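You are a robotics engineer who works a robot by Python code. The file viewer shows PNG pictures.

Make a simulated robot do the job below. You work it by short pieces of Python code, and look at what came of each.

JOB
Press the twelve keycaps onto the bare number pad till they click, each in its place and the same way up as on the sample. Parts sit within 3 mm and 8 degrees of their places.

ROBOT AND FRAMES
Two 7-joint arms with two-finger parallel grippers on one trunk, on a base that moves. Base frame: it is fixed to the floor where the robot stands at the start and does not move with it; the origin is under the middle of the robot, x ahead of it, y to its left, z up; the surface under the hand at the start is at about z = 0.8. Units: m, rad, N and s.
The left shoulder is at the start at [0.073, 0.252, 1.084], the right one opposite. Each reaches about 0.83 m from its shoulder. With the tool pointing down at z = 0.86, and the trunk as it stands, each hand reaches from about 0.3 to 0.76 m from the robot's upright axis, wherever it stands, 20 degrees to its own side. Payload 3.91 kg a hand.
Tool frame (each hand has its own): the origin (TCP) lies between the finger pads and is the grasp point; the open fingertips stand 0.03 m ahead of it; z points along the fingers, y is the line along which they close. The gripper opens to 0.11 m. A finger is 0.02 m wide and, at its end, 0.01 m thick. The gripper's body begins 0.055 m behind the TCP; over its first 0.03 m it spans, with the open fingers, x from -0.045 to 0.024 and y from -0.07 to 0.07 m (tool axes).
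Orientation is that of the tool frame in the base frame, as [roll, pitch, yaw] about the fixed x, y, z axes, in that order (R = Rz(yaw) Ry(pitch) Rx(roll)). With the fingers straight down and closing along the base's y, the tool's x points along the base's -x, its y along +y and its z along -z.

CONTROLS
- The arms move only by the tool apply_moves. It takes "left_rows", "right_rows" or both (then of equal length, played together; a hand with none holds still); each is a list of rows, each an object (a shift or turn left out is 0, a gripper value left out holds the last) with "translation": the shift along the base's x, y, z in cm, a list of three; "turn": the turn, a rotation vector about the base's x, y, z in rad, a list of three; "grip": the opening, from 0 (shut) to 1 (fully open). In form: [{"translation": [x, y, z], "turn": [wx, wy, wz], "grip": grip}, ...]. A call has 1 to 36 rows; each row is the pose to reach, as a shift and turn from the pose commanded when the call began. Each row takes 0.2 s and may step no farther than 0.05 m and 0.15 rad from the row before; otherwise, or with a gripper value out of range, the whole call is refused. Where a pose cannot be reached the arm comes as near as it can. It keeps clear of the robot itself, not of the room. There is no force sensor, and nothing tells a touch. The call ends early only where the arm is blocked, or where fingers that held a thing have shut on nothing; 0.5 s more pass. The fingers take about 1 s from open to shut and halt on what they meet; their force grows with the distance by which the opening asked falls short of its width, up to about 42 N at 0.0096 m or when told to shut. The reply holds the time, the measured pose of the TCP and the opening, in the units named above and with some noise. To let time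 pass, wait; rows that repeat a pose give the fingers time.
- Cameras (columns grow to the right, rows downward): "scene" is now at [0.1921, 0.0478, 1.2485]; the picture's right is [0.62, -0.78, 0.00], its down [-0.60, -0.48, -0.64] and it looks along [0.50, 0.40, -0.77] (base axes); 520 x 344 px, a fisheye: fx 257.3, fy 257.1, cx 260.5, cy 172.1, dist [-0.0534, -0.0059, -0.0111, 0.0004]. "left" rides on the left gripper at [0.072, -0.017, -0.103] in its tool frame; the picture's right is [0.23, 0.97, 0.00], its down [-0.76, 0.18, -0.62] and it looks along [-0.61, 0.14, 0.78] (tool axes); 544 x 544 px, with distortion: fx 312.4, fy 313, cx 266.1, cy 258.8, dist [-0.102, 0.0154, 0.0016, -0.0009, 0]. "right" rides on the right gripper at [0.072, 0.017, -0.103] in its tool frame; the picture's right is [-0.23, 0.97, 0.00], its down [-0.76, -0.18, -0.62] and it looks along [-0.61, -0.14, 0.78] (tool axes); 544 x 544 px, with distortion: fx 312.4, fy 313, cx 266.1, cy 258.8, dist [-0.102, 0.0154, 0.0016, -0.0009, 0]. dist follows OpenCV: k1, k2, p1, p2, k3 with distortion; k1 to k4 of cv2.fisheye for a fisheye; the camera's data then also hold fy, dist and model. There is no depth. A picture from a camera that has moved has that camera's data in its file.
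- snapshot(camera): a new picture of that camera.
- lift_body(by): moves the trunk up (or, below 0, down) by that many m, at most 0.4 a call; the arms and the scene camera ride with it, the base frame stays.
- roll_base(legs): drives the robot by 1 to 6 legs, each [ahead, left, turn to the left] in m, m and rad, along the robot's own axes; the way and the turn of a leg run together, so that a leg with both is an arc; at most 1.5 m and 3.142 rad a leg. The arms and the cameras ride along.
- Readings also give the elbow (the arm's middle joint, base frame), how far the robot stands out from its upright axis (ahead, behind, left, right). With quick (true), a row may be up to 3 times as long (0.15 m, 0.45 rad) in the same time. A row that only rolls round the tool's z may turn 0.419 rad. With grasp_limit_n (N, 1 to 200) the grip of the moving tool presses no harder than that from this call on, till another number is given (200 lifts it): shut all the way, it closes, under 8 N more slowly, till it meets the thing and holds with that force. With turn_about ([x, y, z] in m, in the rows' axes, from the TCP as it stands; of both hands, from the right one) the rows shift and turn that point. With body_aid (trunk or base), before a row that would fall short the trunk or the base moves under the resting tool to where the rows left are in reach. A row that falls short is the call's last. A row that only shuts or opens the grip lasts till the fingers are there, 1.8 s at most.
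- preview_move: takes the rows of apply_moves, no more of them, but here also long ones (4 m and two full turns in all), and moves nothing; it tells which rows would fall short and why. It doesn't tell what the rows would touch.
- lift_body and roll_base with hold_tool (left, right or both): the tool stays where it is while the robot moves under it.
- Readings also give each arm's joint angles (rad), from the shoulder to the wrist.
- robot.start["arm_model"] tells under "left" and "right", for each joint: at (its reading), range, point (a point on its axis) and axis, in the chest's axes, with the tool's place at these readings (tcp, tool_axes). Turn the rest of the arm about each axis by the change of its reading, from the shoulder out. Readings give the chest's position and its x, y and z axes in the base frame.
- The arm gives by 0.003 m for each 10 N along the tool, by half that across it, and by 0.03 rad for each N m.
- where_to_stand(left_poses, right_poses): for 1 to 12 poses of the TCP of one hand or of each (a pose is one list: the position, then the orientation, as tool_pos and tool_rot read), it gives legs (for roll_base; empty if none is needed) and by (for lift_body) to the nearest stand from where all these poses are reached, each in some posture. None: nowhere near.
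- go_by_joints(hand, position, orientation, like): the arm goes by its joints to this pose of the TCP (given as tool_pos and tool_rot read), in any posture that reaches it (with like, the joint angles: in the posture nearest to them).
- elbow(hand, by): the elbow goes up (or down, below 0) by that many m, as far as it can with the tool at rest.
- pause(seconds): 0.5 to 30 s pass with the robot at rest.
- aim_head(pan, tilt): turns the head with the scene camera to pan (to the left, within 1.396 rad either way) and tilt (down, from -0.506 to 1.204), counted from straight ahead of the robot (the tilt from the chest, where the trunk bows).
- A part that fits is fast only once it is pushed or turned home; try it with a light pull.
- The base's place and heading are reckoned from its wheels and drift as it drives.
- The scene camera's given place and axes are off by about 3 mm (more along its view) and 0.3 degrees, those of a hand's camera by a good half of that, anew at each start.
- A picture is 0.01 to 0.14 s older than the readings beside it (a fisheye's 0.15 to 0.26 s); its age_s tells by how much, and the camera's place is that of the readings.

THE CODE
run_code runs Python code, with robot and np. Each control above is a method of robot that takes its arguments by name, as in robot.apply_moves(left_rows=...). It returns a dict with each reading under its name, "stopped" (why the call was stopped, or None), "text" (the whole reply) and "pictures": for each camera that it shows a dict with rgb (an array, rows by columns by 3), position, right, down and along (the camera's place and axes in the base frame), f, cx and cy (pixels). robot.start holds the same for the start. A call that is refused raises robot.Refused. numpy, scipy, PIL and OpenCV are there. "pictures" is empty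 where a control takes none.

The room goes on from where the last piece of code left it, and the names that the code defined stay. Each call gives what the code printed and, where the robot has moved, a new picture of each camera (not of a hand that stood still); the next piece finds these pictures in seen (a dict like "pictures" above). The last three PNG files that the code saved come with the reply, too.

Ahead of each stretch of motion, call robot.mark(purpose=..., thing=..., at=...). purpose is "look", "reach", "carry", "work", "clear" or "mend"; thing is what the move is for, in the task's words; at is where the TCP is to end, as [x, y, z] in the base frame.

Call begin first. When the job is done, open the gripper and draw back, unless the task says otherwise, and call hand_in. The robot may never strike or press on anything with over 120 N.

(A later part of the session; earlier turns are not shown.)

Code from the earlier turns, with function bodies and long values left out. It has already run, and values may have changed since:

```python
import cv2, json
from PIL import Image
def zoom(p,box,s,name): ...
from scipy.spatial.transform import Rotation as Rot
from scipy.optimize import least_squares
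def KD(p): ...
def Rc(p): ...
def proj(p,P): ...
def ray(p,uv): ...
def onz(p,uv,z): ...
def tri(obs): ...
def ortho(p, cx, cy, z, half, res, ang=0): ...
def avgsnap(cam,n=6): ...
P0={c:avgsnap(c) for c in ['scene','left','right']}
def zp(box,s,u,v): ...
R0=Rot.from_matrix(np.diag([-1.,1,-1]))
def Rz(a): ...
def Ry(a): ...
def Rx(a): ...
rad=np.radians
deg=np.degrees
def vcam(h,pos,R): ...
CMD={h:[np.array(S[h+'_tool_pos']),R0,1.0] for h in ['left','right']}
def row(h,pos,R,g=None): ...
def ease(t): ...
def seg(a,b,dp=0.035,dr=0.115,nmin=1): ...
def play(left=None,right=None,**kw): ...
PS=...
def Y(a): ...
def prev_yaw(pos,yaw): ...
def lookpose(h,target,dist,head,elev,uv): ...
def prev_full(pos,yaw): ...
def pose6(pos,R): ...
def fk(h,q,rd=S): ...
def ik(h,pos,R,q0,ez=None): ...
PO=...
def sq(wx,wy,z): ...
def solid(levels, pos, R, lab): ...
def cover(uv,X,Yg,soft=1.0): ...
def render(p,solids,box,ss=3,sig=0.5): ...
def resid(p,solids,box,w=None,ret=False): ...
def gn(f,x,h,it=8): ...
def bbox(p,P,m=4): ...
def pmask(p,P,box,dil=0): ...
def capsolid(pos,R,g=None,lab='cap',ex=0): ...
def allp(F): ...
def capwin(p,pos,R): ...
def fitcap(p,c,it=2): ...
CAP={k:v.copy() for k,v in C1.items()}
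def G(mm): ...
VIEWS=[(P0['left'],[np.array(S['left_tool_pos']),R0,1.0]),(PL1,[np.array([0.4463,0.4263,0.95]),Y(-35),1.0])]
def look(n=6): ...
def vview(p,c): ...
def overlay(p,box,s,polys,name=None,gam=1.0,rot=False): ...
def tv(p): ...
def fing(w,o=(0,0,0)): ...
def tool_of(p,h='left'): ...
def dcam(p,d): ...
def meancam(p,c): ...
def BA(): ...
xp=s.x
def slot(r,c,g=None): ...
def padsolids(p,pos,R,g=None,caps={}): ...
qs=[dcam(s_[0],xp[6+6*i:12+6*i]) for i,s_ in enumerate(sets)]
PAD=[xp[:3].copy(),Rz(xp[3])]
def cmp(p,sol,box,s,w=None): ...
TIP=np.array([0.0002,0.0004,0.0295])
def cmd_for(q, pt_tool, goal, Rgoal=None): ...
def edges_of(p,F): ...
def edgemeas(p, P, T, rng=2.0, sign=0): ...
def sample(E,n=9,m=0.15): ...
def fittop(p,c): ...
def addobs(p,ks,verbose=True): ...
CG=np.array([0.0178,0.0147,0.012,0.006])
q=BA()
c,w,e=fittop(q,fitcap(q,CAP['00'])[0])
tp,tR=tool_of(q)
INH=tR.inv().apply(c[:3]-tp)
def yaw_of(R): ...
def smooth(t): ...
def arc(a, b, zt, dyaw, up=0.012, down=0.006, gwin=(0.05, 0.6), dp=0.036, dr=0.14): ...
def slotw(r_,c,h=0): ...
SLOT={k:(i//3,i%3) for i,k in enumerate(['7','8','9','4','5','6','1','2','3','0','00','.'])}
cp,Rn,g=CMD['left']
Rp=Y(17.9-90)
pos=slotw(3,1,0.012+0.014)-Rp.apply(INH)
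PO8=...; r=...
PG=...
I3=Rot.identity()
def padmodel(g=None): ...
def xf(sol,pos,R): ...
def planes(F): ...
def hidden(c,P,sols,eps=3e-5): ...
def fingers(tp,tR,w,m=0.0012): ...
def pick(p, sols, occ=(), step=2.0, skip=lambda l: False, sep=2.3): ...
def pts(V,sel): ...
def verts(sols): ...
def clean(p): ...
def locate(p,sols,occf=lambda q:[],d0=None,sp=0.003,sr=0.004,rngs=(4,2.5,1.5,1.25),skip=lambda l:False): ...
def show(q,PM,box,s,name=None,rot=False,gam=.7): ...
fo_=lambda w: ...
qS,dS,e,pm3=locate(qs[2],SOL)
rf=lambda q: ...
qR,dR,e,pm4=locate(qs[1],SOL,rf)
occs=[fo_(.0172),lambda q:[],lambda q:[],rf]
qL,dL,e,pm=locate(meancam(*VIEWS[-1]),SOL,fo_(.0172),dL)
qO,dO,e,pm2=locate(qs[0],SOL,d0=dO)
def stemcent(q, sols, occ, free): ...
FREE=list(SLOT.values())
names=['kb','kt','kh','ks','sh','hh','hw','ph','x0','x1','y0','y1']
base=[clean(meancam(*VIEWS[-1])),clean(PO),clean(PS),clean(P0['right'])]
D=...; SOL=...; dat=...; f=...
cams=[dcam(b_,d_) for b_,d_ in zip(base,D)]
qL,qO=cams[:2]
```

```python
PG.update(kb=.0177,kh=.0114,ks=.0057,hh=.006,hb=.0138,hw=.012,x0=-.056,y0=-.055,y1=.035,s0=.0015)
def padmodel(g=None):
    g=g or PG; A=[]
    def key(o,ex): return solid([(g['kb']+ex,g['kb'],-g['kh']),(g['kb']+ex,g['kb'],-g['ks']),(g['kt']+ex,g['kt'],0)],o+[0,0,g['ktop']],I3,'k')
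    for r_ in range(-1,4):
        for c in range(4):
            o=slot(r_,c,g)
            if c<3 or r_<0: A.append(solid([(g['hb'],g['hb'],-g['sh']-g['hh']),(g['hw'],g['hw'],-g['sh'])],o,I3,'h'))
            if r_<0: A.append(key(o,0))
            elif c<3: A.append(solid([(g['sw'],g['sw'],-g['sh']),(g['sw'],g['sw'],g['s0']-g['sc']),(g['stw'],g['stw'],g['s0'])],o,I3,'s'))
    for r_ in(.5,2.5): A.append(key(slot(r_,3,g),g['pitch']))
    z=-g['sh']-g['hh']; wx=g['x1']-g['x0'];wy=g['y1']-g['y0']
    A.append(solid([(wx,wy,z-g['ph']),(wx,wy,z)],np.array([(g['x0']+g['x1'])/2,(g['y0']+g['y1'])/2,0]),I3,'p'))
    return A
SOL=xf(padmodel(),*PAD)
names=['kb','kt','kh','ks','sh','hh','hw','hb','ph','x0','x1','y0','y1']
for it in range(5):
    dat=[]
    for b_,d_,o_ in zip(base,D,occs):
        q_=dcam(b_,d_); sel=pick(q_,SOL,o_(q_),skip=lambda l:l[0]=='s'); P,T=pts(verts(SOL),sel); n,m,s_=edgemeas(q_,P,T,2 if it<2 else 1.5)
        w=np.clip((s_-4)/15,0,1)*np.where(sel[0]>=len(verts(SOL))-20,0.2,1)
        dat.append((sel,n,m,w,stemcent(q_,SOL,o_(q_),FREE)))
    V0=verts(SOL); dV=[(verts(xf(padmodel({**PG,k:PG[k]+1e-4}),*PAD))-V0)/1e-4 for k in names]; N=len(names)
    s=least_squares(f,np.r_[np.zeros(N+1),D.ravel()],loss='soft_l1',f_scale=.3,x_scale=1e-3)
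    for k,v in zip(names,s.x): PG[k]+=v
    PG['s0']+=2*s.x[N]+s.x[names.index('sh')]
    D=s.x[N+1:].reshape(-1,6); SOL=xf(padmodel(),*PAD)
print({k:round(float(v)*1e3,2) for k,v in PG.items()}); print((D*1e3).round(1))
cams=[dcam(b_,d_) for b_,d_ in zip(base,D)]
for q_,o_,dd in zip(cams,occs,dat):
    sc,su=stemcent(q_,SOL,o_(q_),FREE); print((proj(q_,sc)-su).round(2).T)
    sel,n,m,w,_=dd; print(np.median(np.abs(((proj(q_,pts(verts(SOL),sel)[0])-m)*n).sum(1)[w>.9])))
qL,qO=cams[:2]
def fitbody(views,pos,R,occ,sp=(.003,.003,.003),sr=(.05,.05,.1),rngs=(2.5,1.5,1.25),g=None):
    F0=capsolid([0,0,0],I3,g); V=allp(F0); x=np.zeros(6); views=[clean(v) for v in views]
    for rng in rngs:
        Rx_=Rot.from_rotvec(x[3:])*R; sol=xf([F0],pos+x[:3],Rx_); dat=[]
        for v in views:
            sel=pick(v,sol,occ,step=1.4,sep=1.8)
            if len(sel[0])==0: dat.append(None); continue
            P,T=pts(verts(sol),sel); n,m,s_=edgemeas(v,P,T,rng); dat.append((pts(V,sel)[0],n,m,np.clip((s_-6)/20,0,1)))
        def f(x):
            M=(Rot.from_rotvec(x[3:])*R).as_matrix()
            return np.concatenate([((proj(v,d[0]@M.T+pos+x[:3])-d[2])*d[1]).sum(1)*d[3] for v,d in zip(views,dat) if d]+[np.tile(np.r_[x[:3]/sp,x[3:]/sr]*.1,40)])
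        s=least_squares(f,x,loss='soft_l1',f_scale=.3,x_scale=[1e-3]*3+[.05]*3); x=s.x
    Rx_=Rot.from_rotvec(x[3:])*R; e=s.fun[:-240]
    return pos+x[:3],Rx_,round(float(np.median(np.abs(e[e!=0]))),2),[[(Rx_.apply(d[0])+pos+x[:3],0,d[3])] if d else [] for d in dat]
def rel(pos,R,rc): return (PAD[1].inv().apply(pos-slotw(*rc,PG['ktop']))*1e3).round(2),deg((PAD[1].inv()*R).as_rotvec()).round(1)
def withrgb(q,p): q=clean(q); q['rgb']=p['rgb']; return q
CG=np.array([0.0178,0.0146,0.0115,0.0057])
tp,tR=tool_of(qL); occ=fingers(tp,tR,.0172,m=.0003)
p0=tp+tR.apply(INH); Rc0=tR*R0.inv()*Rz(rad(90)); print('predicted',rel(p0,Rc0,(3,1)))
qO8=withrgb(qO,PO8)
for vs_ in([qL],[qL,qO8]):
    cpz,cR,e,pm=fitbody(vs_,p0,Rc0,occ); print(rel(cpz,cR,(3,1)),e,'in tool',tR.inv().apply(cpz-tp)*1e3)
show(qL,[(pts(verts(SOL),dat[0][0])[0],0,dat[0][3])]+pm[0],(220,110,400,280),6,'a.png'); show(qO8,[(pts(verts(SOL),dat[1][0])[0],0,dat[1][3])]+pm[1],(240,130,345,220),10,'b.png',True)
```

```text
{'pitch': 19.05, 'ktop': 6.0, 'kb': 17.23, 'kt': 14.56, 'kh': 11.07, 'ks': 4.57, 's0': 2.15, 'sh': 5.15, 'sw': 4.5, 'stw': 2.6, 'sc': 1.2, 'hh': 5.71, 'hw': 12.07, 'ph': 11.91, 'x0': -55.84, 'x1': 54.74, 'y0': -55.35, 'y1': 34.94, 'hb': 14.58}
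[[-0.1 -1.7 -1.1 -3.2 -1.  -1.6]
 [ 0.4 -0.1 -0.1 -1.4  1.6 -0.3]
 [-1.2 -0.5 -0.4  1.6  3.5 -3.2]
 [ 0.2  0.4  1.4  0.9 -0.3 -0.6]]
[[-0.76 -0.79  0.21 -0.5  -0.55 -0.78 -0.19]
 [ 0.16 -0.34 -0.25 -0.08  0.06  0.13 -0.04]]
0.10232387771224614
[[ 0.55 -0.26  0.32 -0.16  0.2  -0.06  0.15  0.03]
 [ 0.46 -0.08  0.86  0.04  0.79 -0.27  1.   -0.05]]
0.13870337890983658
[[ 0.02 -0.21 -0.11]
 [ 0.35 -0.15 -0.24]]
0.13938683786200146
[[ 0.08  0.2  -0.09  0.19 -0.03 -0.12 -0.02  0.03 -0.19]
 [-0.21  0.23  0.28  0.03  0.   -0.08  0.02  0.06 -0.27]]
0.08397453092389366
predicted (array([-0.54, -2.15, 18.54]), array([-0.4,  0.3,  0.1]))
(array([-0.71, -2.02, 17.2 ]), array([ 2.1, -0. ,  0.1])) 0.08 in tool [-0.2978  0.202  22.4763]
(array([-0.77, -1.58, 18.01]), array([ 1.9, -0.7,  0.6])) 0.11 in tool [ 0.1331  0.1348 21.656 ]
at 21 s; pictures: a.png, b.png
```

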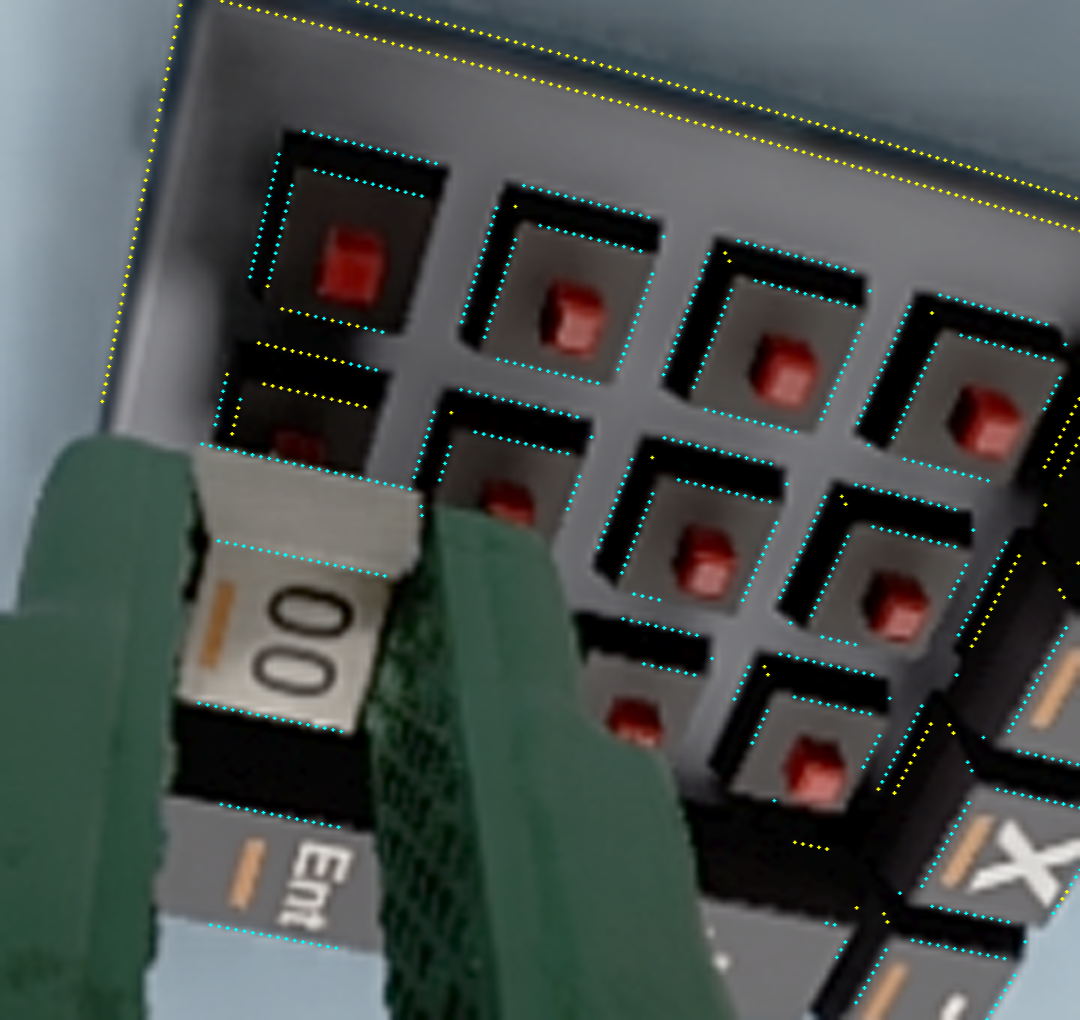

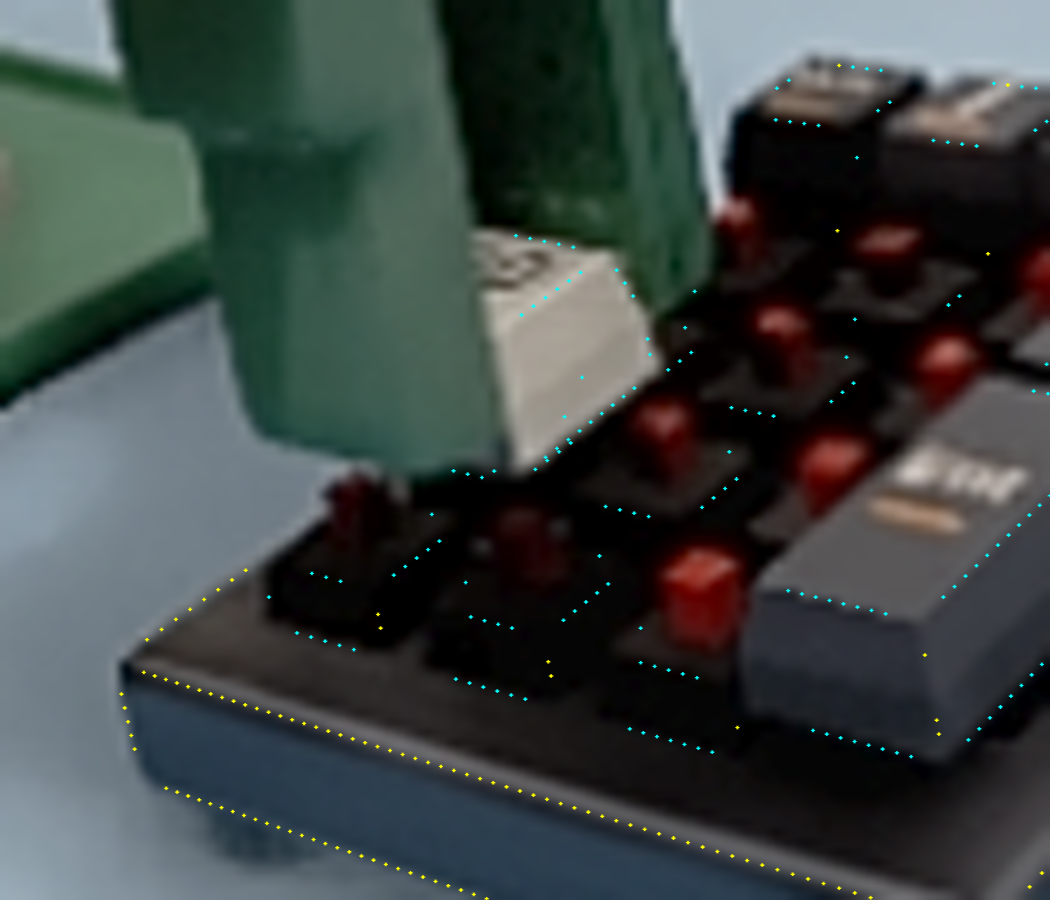

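```python
for g_ in ([0.0178,0.0146,0.011,0.005],[0.0176,0.0146,0.011,0.005],[0.0176,0.0146,0.011,0.004],[0.0176,0.0145,0.0115,0.005]):
    cpz,cR,e,pm=fitbody([qL,qO8],p0,Rc0,occ,g=np.array(g_)); print(g_,rel(cpz,cR,(3,1)),e,'in tool',tR.inv().apply(cpz-tp)*1e3)
CG=np.array([0.0177,0.0146,0.0112,0.005]); PG['s0']=0.001; PG['kb']=0.0174; PG['ks']=0.006; SOL=xf(padmodel(),*PAD)
cpz,cR,e,pm=fitbody([qL,qO8],p0,Rc0,occ,sr=(.015,.015,.02)); INH=tR.inv().apply(cpz-tp); print(INH*1e3,rel(cpz,cR,(3,1)))
def locate(p,sols,occf=lambda q:[],d0=None,sp=0.002,sr=0.003,rngs=(3,2,1.5,1.25)):
    p=clean(p); edgemeas(p,np.array([PAD[0]]),np.array([[1.,0,0]])); d=np.zeros(6) if d0 is None else d0; V=verts(sols)
    lab=np.array([l[0] for F in sols for P,l in F for i in range(4)])
    for rng in rngs:
        q=dcam(p,d); sel=pick(q,sols,occf(q),skip=lambda l:l[0]=='s'); P,T=pts(V,sel); n,m,s_=edgemeas(q,P,T,rng); w=np.clip((s_-4)/15,0,1)*np.where(lab[sel[0]]=='p',.2,1)
        s=least_squares(lambda d:np.r_[((proj(dcam(p,d),P)-m)*n).sum(1)*w,np.tile(np.r_[d[:3]/sp,d[3:]/sr]*.1,40)],d,loss='soft_l1',f_scale=.3,x_scale=1e-3); d=s.x
    e=np.abs(s.fun[:-240][w>.9]); return dcam(p,d),d,(len(e),len(w),round(float(np.median(e)),2)),(P,m,w)
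pos,Rn=cmd_for(qL,INH,slotw(3,1,0.006+0.008)); g=CMD['left'][2]
robot.mark(purpose='carry',thing='keycap 00',at=list(pos))
r=play(left=seg(CMD['left'],[pos,Rn,g],nmin=3))
dL=D[0]
PL9=look(8); qO9=withrgb(qO,avgsnap('right',8))
qL,dL,e,pmL=locate(meancam(*VIEWS[-1]),SOL,fo_(.0172),dL); print(dL*1e3,e)
tp,tR=tool_of(qL); occ=fingers(tp,tR,.0172,m=.0003); p0=tp+tR.apply(INH); Rc0=tR*R0.inv()*Rz(rad(90)); print('predicted',rel(p0,Rc0,(3,1)))
cpz,cR,e,pm=fitbody([qL,qO9],p0,Rc0,occ); print(rel(cpz,cR,(3,1)),e,'in tool',tR.inv().apply(cpz-tp)*1e3)
show(qL,[pmL]+pm[0],(220,110,400,280),6,'a.png'); show(qO9,pm[1],(240,130,345,220),10,'b.png',True)
```

```text
[0.0178, 0.0146, 0.011, 0.005] (array([-0.72, -1.62, 17.82]), array([ 2.9, -1. ,  0.7])) 0.11 in tool [ 0.0953  0.1855 21.8458]
[0.0176, 0.0146, 0.011, 0.005] (array([-0.56, -1.63, 17.77]), array([ 3.2, -0.8,  0.7])) 0.15 in tool [ 0.0836  0.3523 21.8997]
[0.0176, 0.0146, 0.011, 0.004] (array([-0.61, -1.63, 17.78]), array([ 3.2, -1.4,  1. ])) 0.14 in tool [ 0.0881  0.2931 21.8915]
[0.0176, 0.0145, 0.0115, 0.005] (array([-0.7 , -1.57, 17.96]), array([ 2. , -1.2,  0.9])) 0.09 in tool [ 0.1425  0.2031 21.71  ]
[ 0.1222  0.222  21.8132] (array([-0.69, -1.6 , 17.86]), array([ 2. , -0.3,  0.4]))
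left t=22.1 cmd [0.5343 0.1383 0.8647] meas-cmd mm [-1.  -1.7 -2.3] rot deg [-0.23  0.32  0.39] w 0.0172
cam in cmd tool [  71.5043  -16.112  -101.9857]
[-0.2237 -1.2303 -1.2429 -5.6562  0.3465 -1.5069] (711, 1250, 0.11)
predicted (array([ 0.06, -0.05,  7.95]), array([-0.4,  0.3,  0.1]))
(array([ 0.04, -0.06,  7.99]), array([2.7, 0.1, 0.3])) 0.11 in tool [ 0.112   0.2053 21.7757]
at 22 s; pictures: scene, left, a.png, b.png
```

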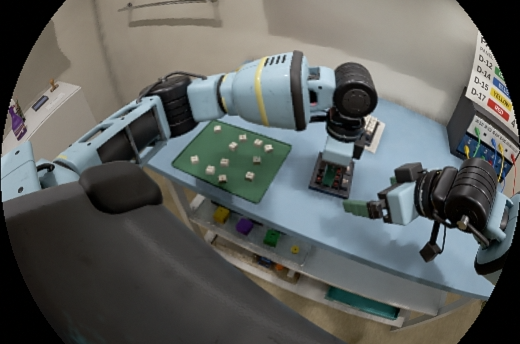

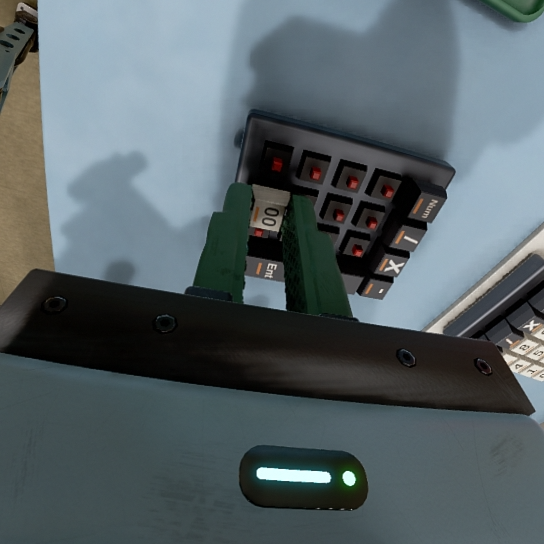

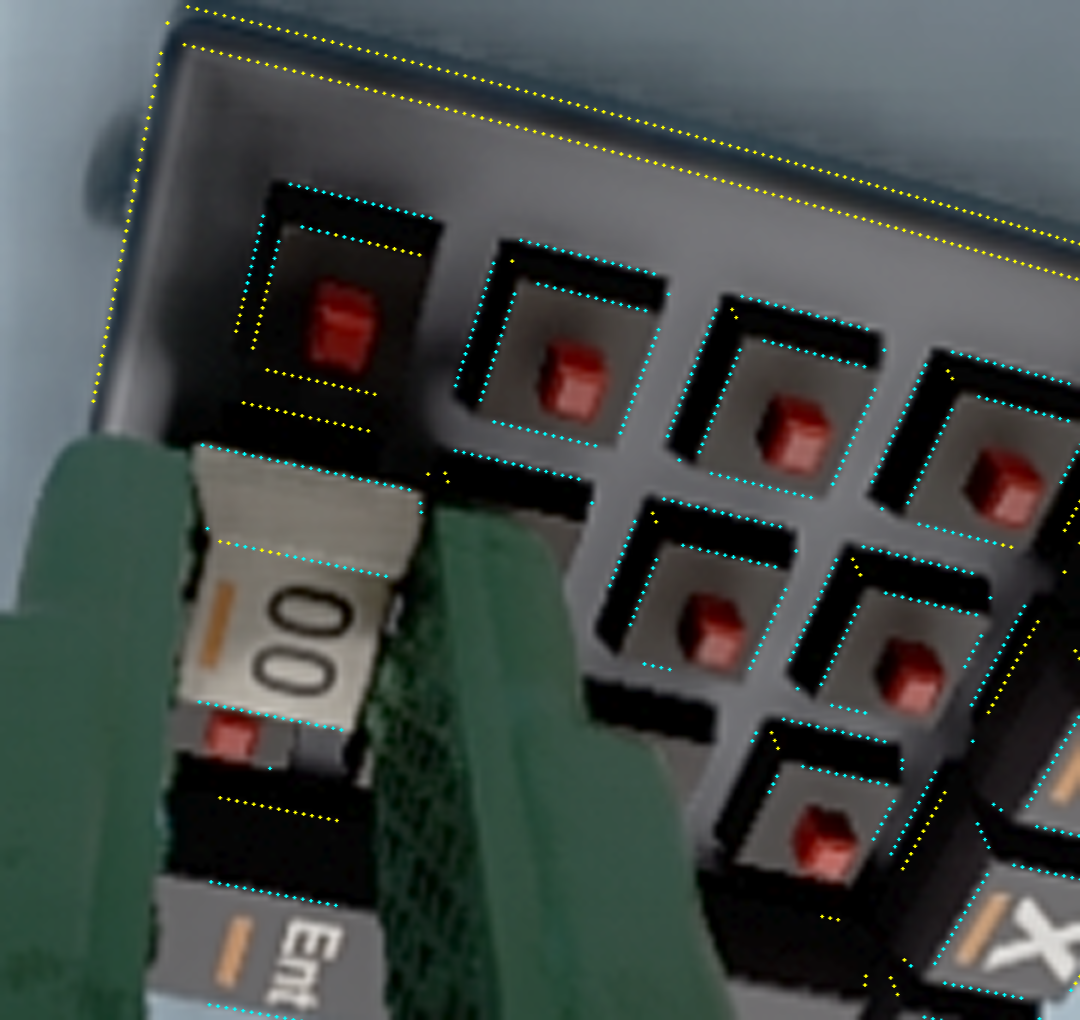

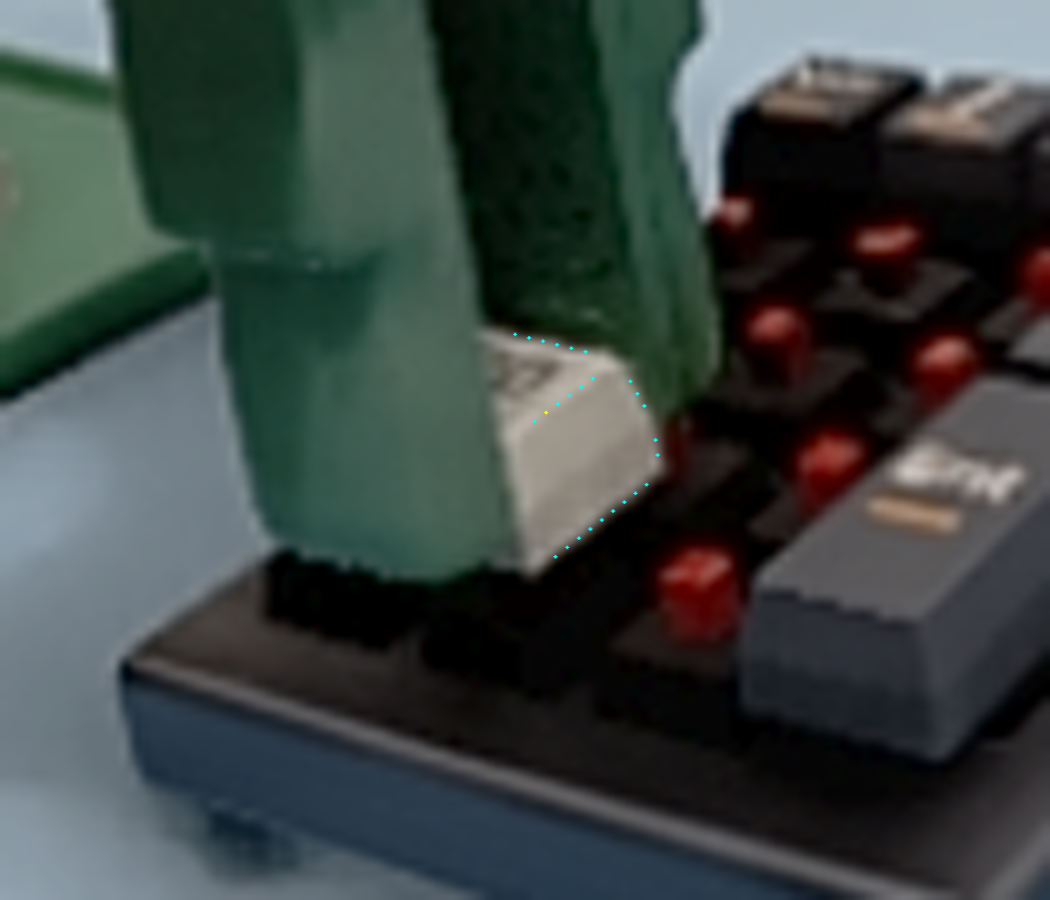

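```python
pos,Rn=cmd_for(qL,INH,slotw(3,1,0.006+0.0033)+PAD[1].apply([0,-0.0002,0]))
robot.mark(purpose='carry',thing='keycap 00',at=list(pos))
r=play(left=seg(CMD['left'],[pos,Rn,g],nmin=3))
PL10=look(8); qO9=withrgb(qO,avgsnap('right',8))
qL,dL,e,pmL=locate(meancam(*VIEWS[-1]),SOL,fo_(.0172),dL); print(dL*1e3,e)
tp,tR=tool_of(qL); occ=fingers(tp,tR,.0172,m=.0003); p0=tp+tR.apply(INH); Rc0=tR*R0.inv()*Rz(rad(90)); print('predicted',rel(p0,Rc0,(3,1)))
cpz,cR,e,pm=fitbody([qL,qO9],p0,Rc0,occ); print(rel(cpz,cR,(3,1)),e,'in tool',tR.inv().apply(cpz-tp)*1e3)
show(qL,[pmL]+pm[0],(220,110,400,280),6,'a.png'); show(qO9,pm[1],(240,130,345,220),10,'b.png',True)
```

```text
left t=23.1 cmd [0.5343 0.1382 0.8601] meas-cmd mm [-0.1 -1.2 -0.4] rot deg [-0.23  0.32  0.39] w 0.0172
cam in cmd tool [  72.2191  -16.1878 -102.334 ]
[-0.033  -1.3972 -1.5152 -6.1879  0.5861 -1.4284] (709, 1280, 0.13)
predicted (array([-0.01, -0.12,  3.34]), array([-0.5,  0.3,  0.1]))
(array([-0.02, -0.19,  3.32]), array([ 2.4, -0.2,  0.6])) 0.11 in tool [ 0.0609  0.2106 21.836 ]
at 23 s; pictures: scene, left, a.png, b.png
```

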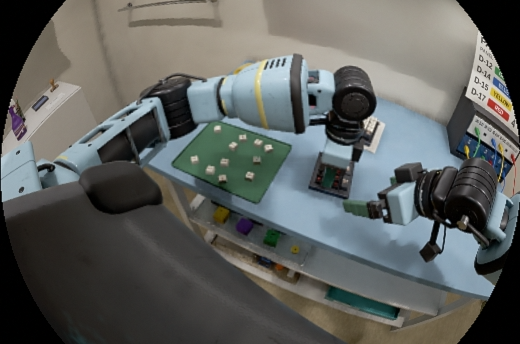

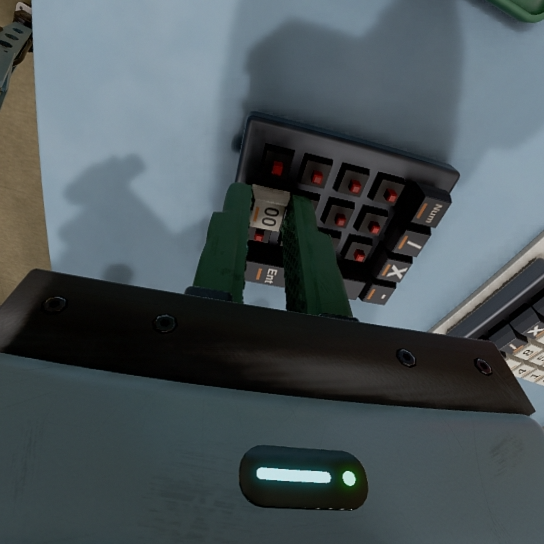

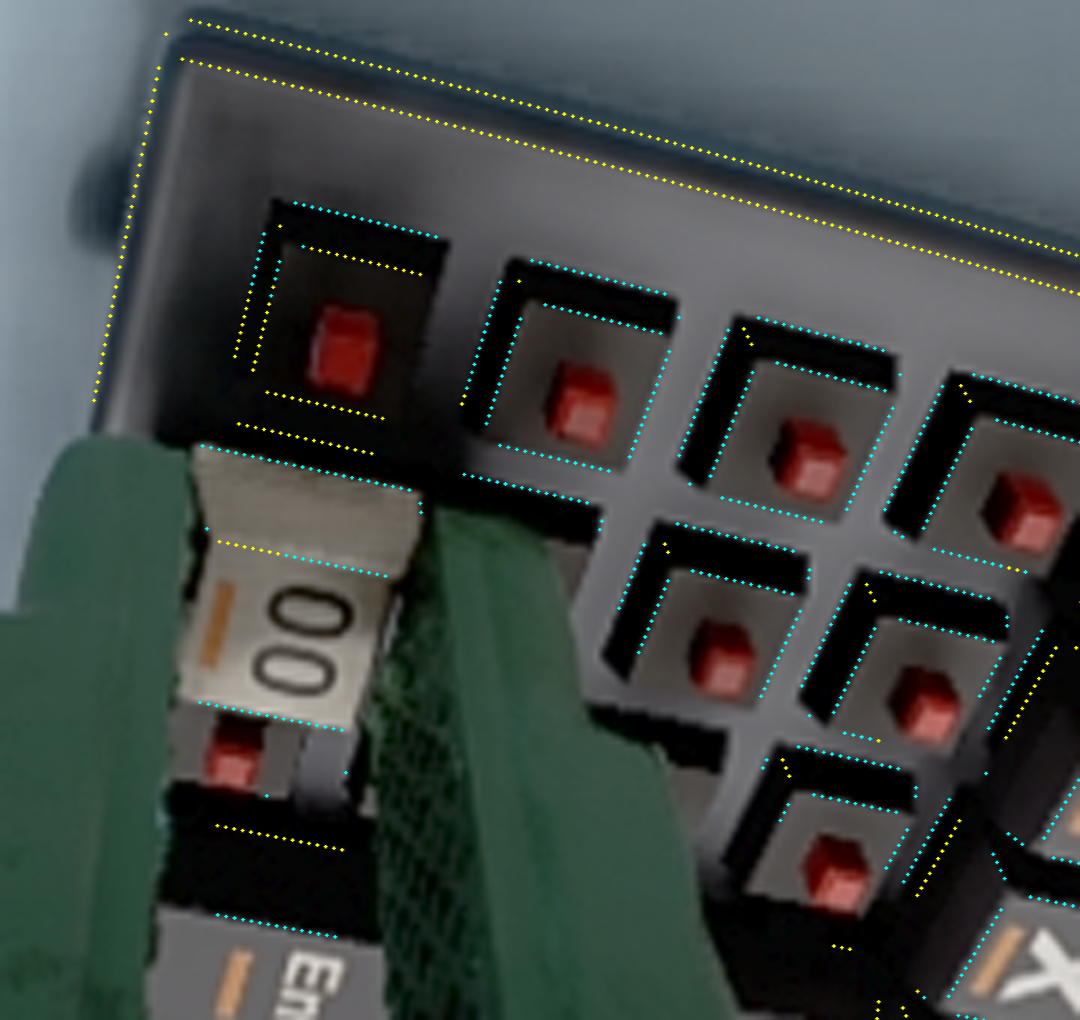

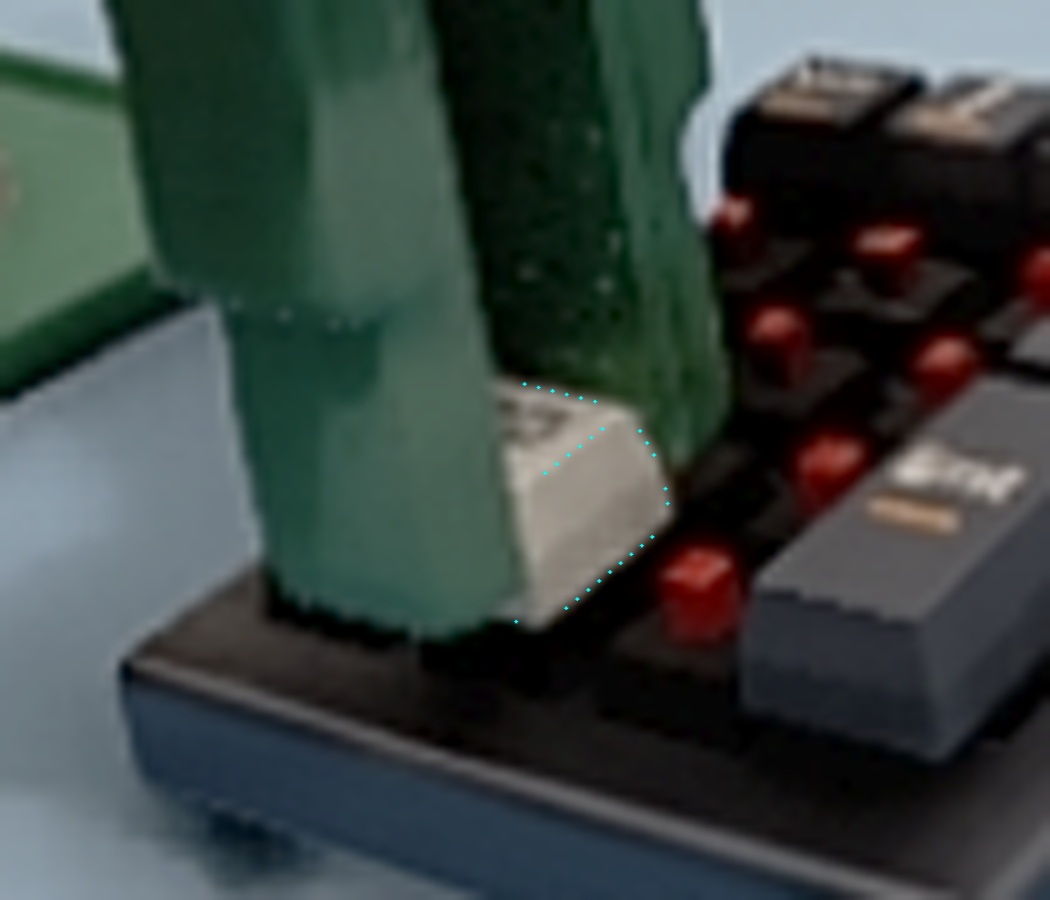

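```python
cp,Rn,g=CMD['left']
robot.mark(purpose='clear',thing='keycap 00',at=list(cp+[0,0,0.0105]))
r=play(left=[[cp,Rn,G(23)],[cp+[0,0,.004],Rn,G(23)],[cp+[0,0,.0105],Rn,G(23)]])
PL11=look(8); qO9=withrgb(qO,avgsnap('right',8))
PLACED={}
def placedsol(ex=()): return [capsolid(v[0],v[1],CG+[.001,.001,0,0]) for k,v in PLACED.items() if k not in ex]
PLACED['00']=(slotw(3,1,.008),PAD[1])
fe_=lambda w:(lambda q:fingers(*tool_of(q),w)+placedsol())
qL,dL,e,pmL=locate(meancam(*VIEWS[-1]),SOL,fe_(.023),dL); print(dL*1e3,e)
tp,tR=tool_of(qL); occ=fingers(tp,tR,.023,m=.0003)+SOL
for h in(0,.0015,.003):
    cpz,cR,e,pm=fitbody([qL,qO9],slotw(3,1,.006+h),PAD[1],occ); print(rel(cpz,cR,(3,1)),e)
print('tip',rel(tp+tR.apply(TIP),tR*R0.inv(),(3,1)))
show(qL,pm[0],(220,110,400,280),6,'a.png'); show(qO9,pm[1],(240,130,345,220),10,'b.png',True)
BEF=(qL,qO9)
```

```text
left t=24.3 cmd [0.5343 0.1382 0.8706] meas-cmd mm [ 1.7 -1.1 -1.4] rot deg [-0.15  0.29  0.05] w 0.0233
cam in cmd tool [  72.4987  -16.7281 -101.934 ]
[ 0.8507 -1.1999 -0.9505 -4.1442  0.581  -4.7349] (765, 1290, 0.11)
(array([0.07, 0.52, 1.46]), array([-0.7,  1.3, -0.7])) 0.2
(array([0.07, 0.52, 1.46]), array([-0.7,  1.3, -0.6])) 0.2
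(array([0.07, 0.52, 1.47]), array([-0.7,  1.3, -0.7])) 0.2
tip (array([ 0.15, -0.05,  6.42]), array([ -0.6,  -0.1, -90.3]))
at 24 s; pictures: scene, left, a.png, b.png
```

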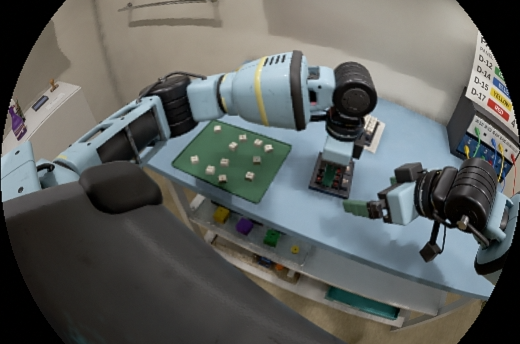

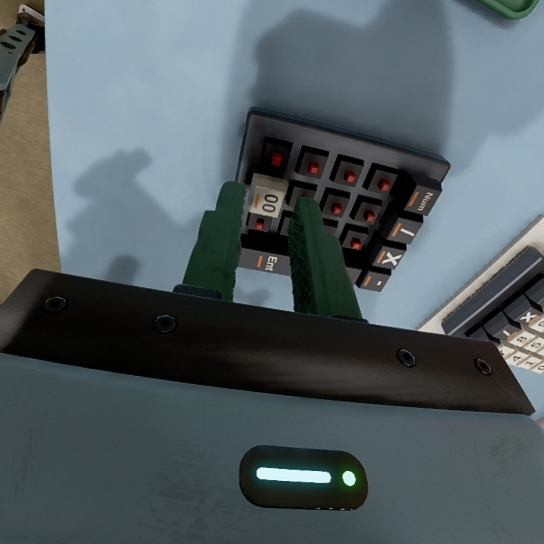

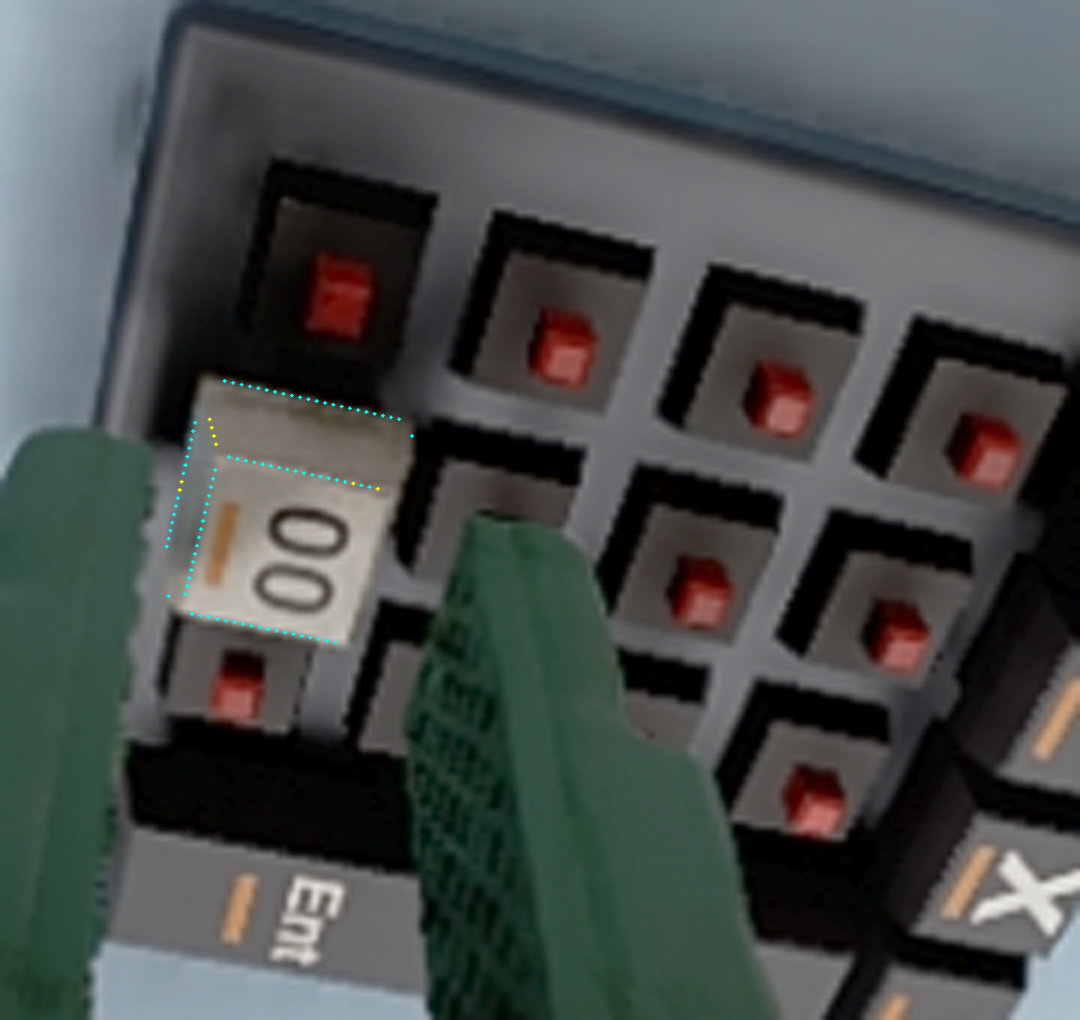

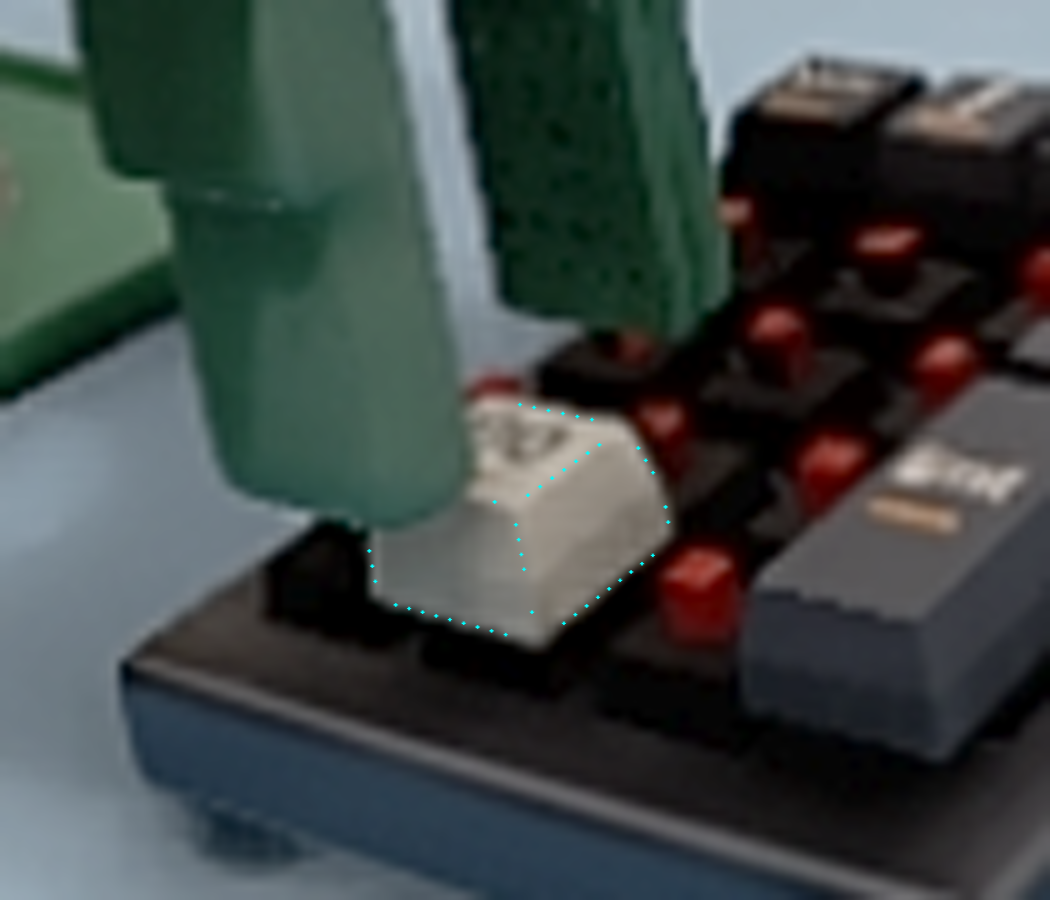

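```python
cp,Rn,g=CMD['left']; top=cp.copy()
pos=cp-[0,0,0.011]
robot.mark(purpose='work',thing='keycap 00',at=list(pos))
r=play(left=[[cp,Rn,0]]+[[cp-[0,0,z],Rn,0] for z in(.003,.006,.0085,.011)],grasp_limit_n=20)
PL12=look(6); qO9=withrgb(qO,avgsnap('right',8))
qL,d_,e,pmL=locate(PL12,SOL,fe_(0),dL); print(d_*1e3,e)
tp,tR=tool_of(qL); occ=fingers(tp,tR,0,m=.0003)+SOL
cpz,cR,e,pm=fitbody([qL,qO9],slotw(3,1,.0065),PAD[1],occ,sr=(.015,.015,.02)); print(rel(cpz,cR,(3,1)),e)
print('tip',rel(tp+tR.apply(TIP),tR*R0.inv(),(3,1)))
show(qL,pm[0],(220,110,400,280),6,'a.png'); show(qO9,pm[1],(240,130,345,220),10,'b.png',True)
```

```text
left t=26.7 cmd [0.5343 0.1382 0.8596] meas-cmd mm [ 1.3 -0.6  3.6] rot deg [-0.15  0.11 -0.13] w 0.0
cam in cmd tool [  72.6612  -16.2552 -105.834 ]
[ 1.162  -0.914   0.259  -4.9019  0.6737 -3.9703] (812, 1367, 0.11)
(array([0.27, 0.23, 0.18]), array([-0.1, -0.1,  0.2])) 0.09
tip (array([1.14, 0.07, 0.38]), array([ -0.7,  -0.3, -90.4]))
at 27 s; pictures: scene, left, a.png, b.png
```

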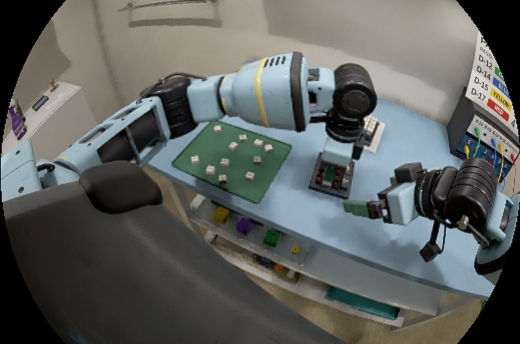

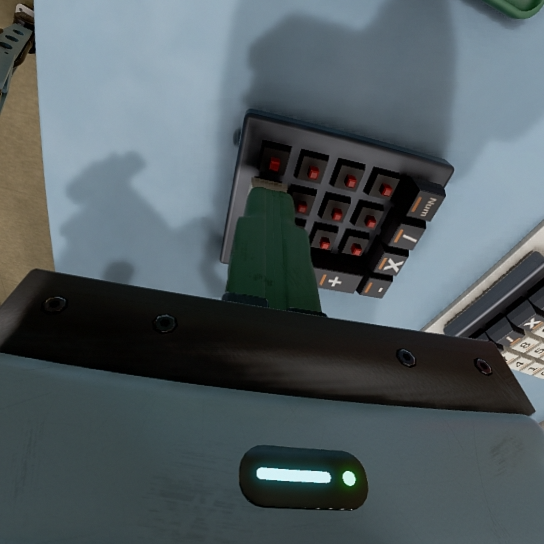

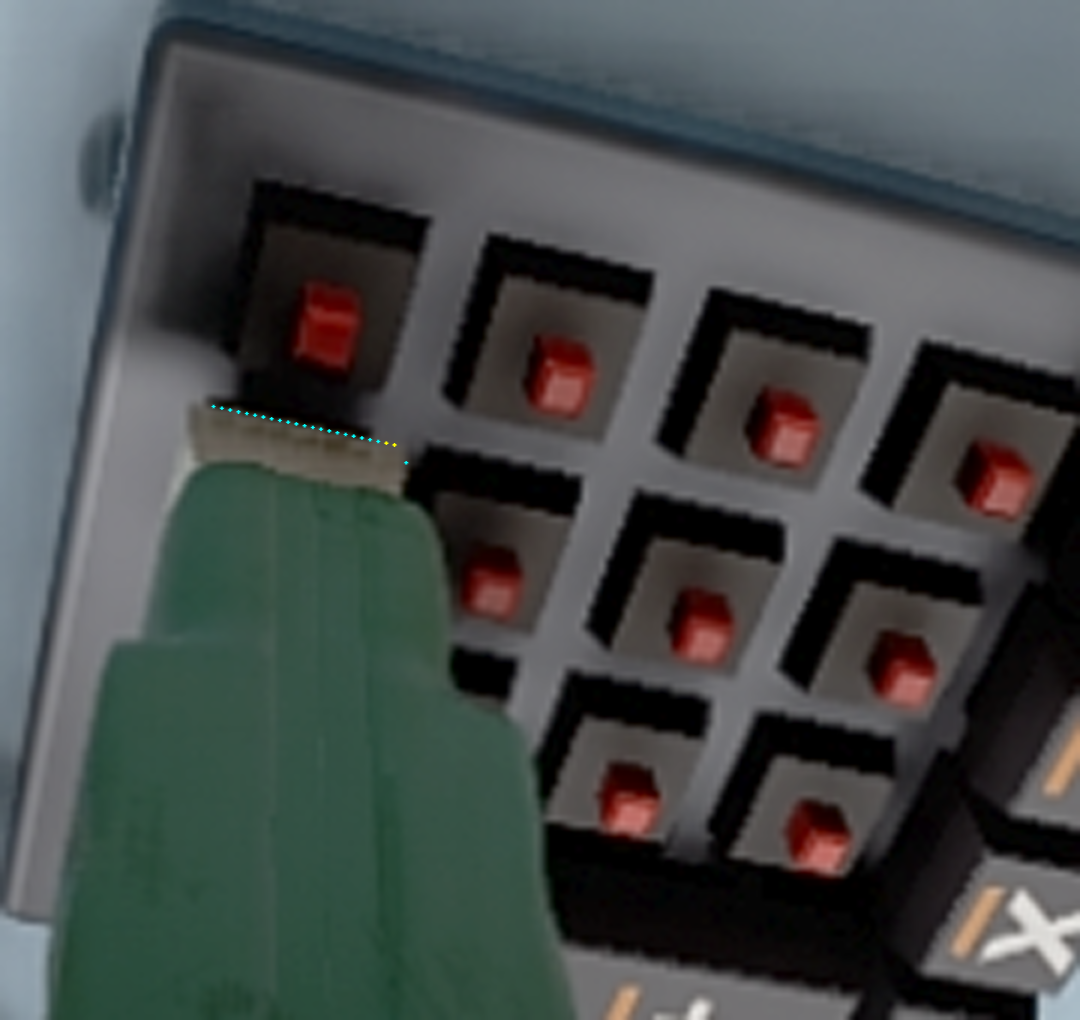

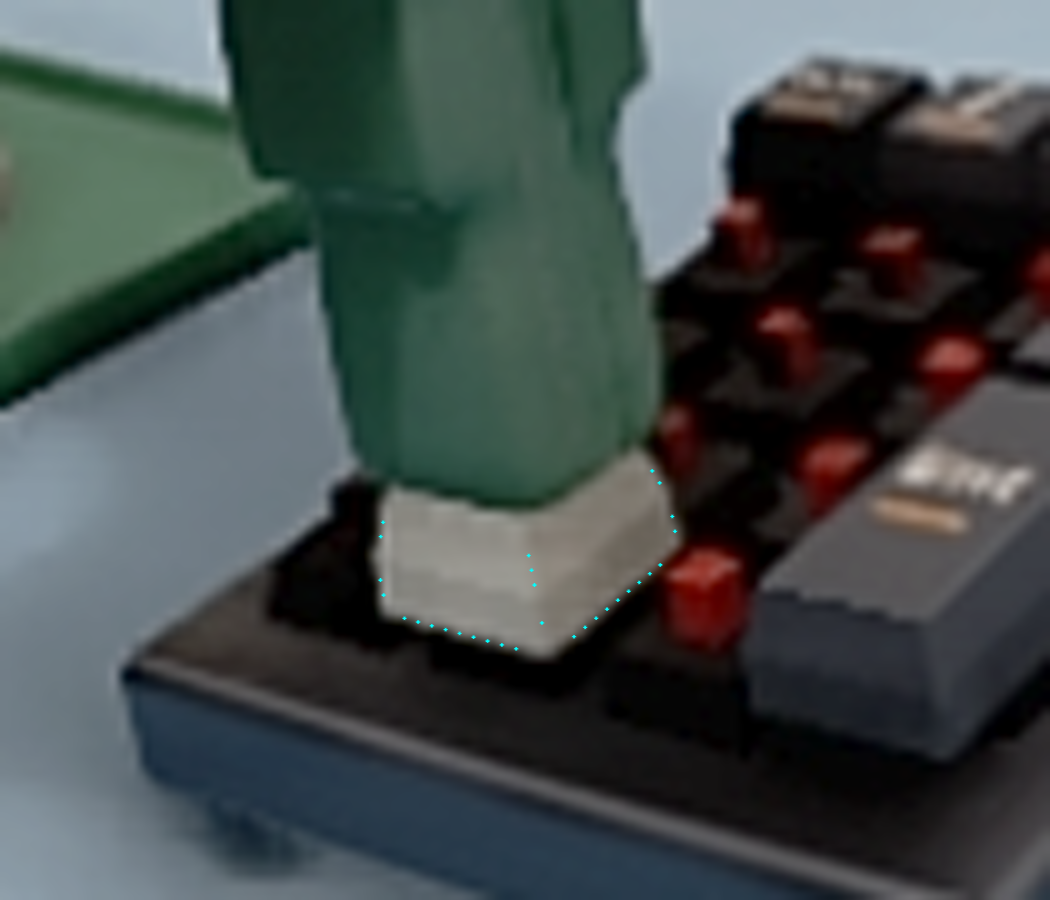

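```python
def polyd(A,B):
    def d(A,B): return max(min((B-A[i])@(np.array([(A[i]-A[i-1])[1],-(A[i]-A[i-1])[0]])/np.linalg.norm(A[i]-A[i-1]))) for i in range(4))
    return max(d(A,B),d(B,A))
ONTRAY=[k for k in CAP if k!='00']
def clearance(k,yaw,w=0.024):
    fs=[(Rz(rad(yaw)).apply(sq(.021,.011,0)+[0,s_*(w/2+.0055),0])+CAP[k][:3])[:,:2] for s_ in(1,-1)]
    return min([(round(1e3*polyd(f_,(Rz(rad(CAP[j][3])).apply(sq(.018,.018,0))+CAP[j][:3])[:,:2]),1),j) for j in ONTRAY if j!=k for f_ in fs] or [99])
for k in ONTRAY: print(k,clearance(k,CAP[k][3]-90),clearance(k,CAP[k][3]))
YAW=-72.1
def go(path,**kw):
    while path:
        part,path=path[:36],path[36:]
        t=robot.preview_move(left_rows=[row('left',*w) for w in part])['text']
        if not t.startswith('every'): raise RuntimeError(t)
        r=play(left=part,**kw)
        if r['stopped']: raise RuntimeError('stopped')
    return r
def reach(k,yaw,up=0.014,zt=0.888):
    global YAW
    c=CAP[k]; pos=np.r_[c[:2],c[2]+0.0295+0.009]
    print('clearance',clearance(k,yaw))
    path=arc(CMD['left'],[pos,Y(yaw),G(24)],zt,yaw-YAW,up=up,down=0.003)
    robot.mark(purpose='reach',thing='keycap '+k,at=list(pos))
    r=go(path); YAW=yaw; print(len(path),'rows',r['left_joint angles'])
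def observe(occ=(),n=8):
    global qO,dO
    p=withrgb(qO,avgsnap('right',n))
    qO,d,e,pm=locate(p,SOL,lambda q:list(occ)+placedsol(),sp=.002,sr=.002,rngs=(2,1.5,1.25)); print('observer',(d*1e3).round(1),e)
    return qO
def seat_heights(views,occ=(),ks=None):
    out=[]
    for k in ks or PLACED:
        oc=list(occ)+SOL+placedsol([k])
        sp=(.003,.003,.003) if len(views)>1 else (.0001,.0001,.003)
        cpz,cR,e,pm=fitbody(views,slotw(*SLOT[k],.0067),PAD[1],oc,sp=sp,sr=(.05,.05,.1) if len(views)>1 else (.005,.005,.005)); print(k,*rel(cpz,cR,SLOT[k]),e)
        PLACED[k]=(cpz,cR); out.append(pm)
    return [sum([pm[i] for pm in out],[]) for i in range(len(views))]
def seecap(k):
    global QP,CP
    p=look(6); q=meancam(*VIEWS[-1]); occ=fingers(*tool_of(q),.024,.003); ks=[]
    for j in ONTRAY:
        P=allp(capsolid(CAP[j][:3],Rz(rad(CAP[j][3])))); u=proj(q,P); X=(P-q['position'])@Rc(q).T
        if j==k or (not hidden(q['position'],P,occ).any() and u.min()>8 and u[:,0].max()<535 and (u[:,1]<255+0.15*u[:,0]).all() and (np.abs(X[:,:2]/X[:,2:])<1).all()): ks.append(j)
    addobs(q,ks); QP=BA(); tp,tR=tool_of(QP); CP,w,e=fittop(QP,fitcap(QP,CAP[k])[0])
    print('tip-cap mm',((tp+tR.apply(TIP)-CP[:3])*1e3).round(1),CP,round(w,2),round(e,2),'dyaw',round((CP[3]-yaw_of(tR)+45)%90-45,2))
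    overlay(QP,(190,130,350,260),6,[capsolid(CP[:3],Rz(rad(CP[3])))[-1][0]],'a.png',gam=.7)
reach('0',CAP['0'][3]-90)
observe(); pm=seat_heights([qO]); show(qO,pm[0],(225,125,345,220),9,'b.png',True)
seecap('0')
```

```text
7 (np.float64(29.7), '9') (np.float64(41.2), '9')
6 (np.float64(18.5), '0') (np.float64(18.2), '0')
3 (np.float64(11.1), '4') (np.float64(-4.2), '4')
4 (np.float64(2.5), '3') (np.float64(-1.3), '3')
2 (np.float64(15.8), '9') (np.float64(-0.1), '9')
5 (np.float64(16.9), '4') (np.float64(13.6), '4')
1 (np.float64(7.8), '0') (np.float64(7.3), '0')
8 (np.float64(26.7), '5') (np.float64(14.2), '5')
9 (np.float64(3.8), '2') (np.float64(2.7), '2')
0 (np.float64(4.5), '.') (np.float64(7.5), '1')
. (np.float64(7.4), '0') (np.float64(9.2), '0')
clearance (np.float64(4.5), '.')
left t=29.6 cmd [0.4069 0.366  0.8539] meas-cmd mm [ 1.7 -0.7 -0.3] rot deg [0.01 0.27 0.18] w 0.0244
13 rows [1.63, 1.325, -1.169, 2.159, 1.443, -1.58, -1.806]
observer [ 0.8  0.8 -0.4 -2.   1.9 -1.3] (204, 492, 0.12)
00 [ 0.02 -0.03  0.  ] [ 0.  -0.1  0.1] 0.11
cam in cmd tool [  72.4432  -16.0107 -102.368 ]
6:d0.15 a0.0 w14.98 e0.25 | 5:d0.10 a-0.2 w14.74 e0.33 | 1:d0.05 a-0.2 w14.68 e0.20 | 8:d0.13 a-0.8 w14.72 e0.22 | 0:d0.29 a0.0 w14.88 e0.40
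z 0.8155154867511979 rms 0.6332062546226987 last d [-0.3  0.6 -0.9  1.1  3.9  1. ]
tip-cap mm [-0.5  0.1  8. ] [  0.4073   0.3656   0.8155 -60.2249] 14.82 0.37 dyaw -0.2
at 30 s; pictures: scene, left, b.png, a.png
```

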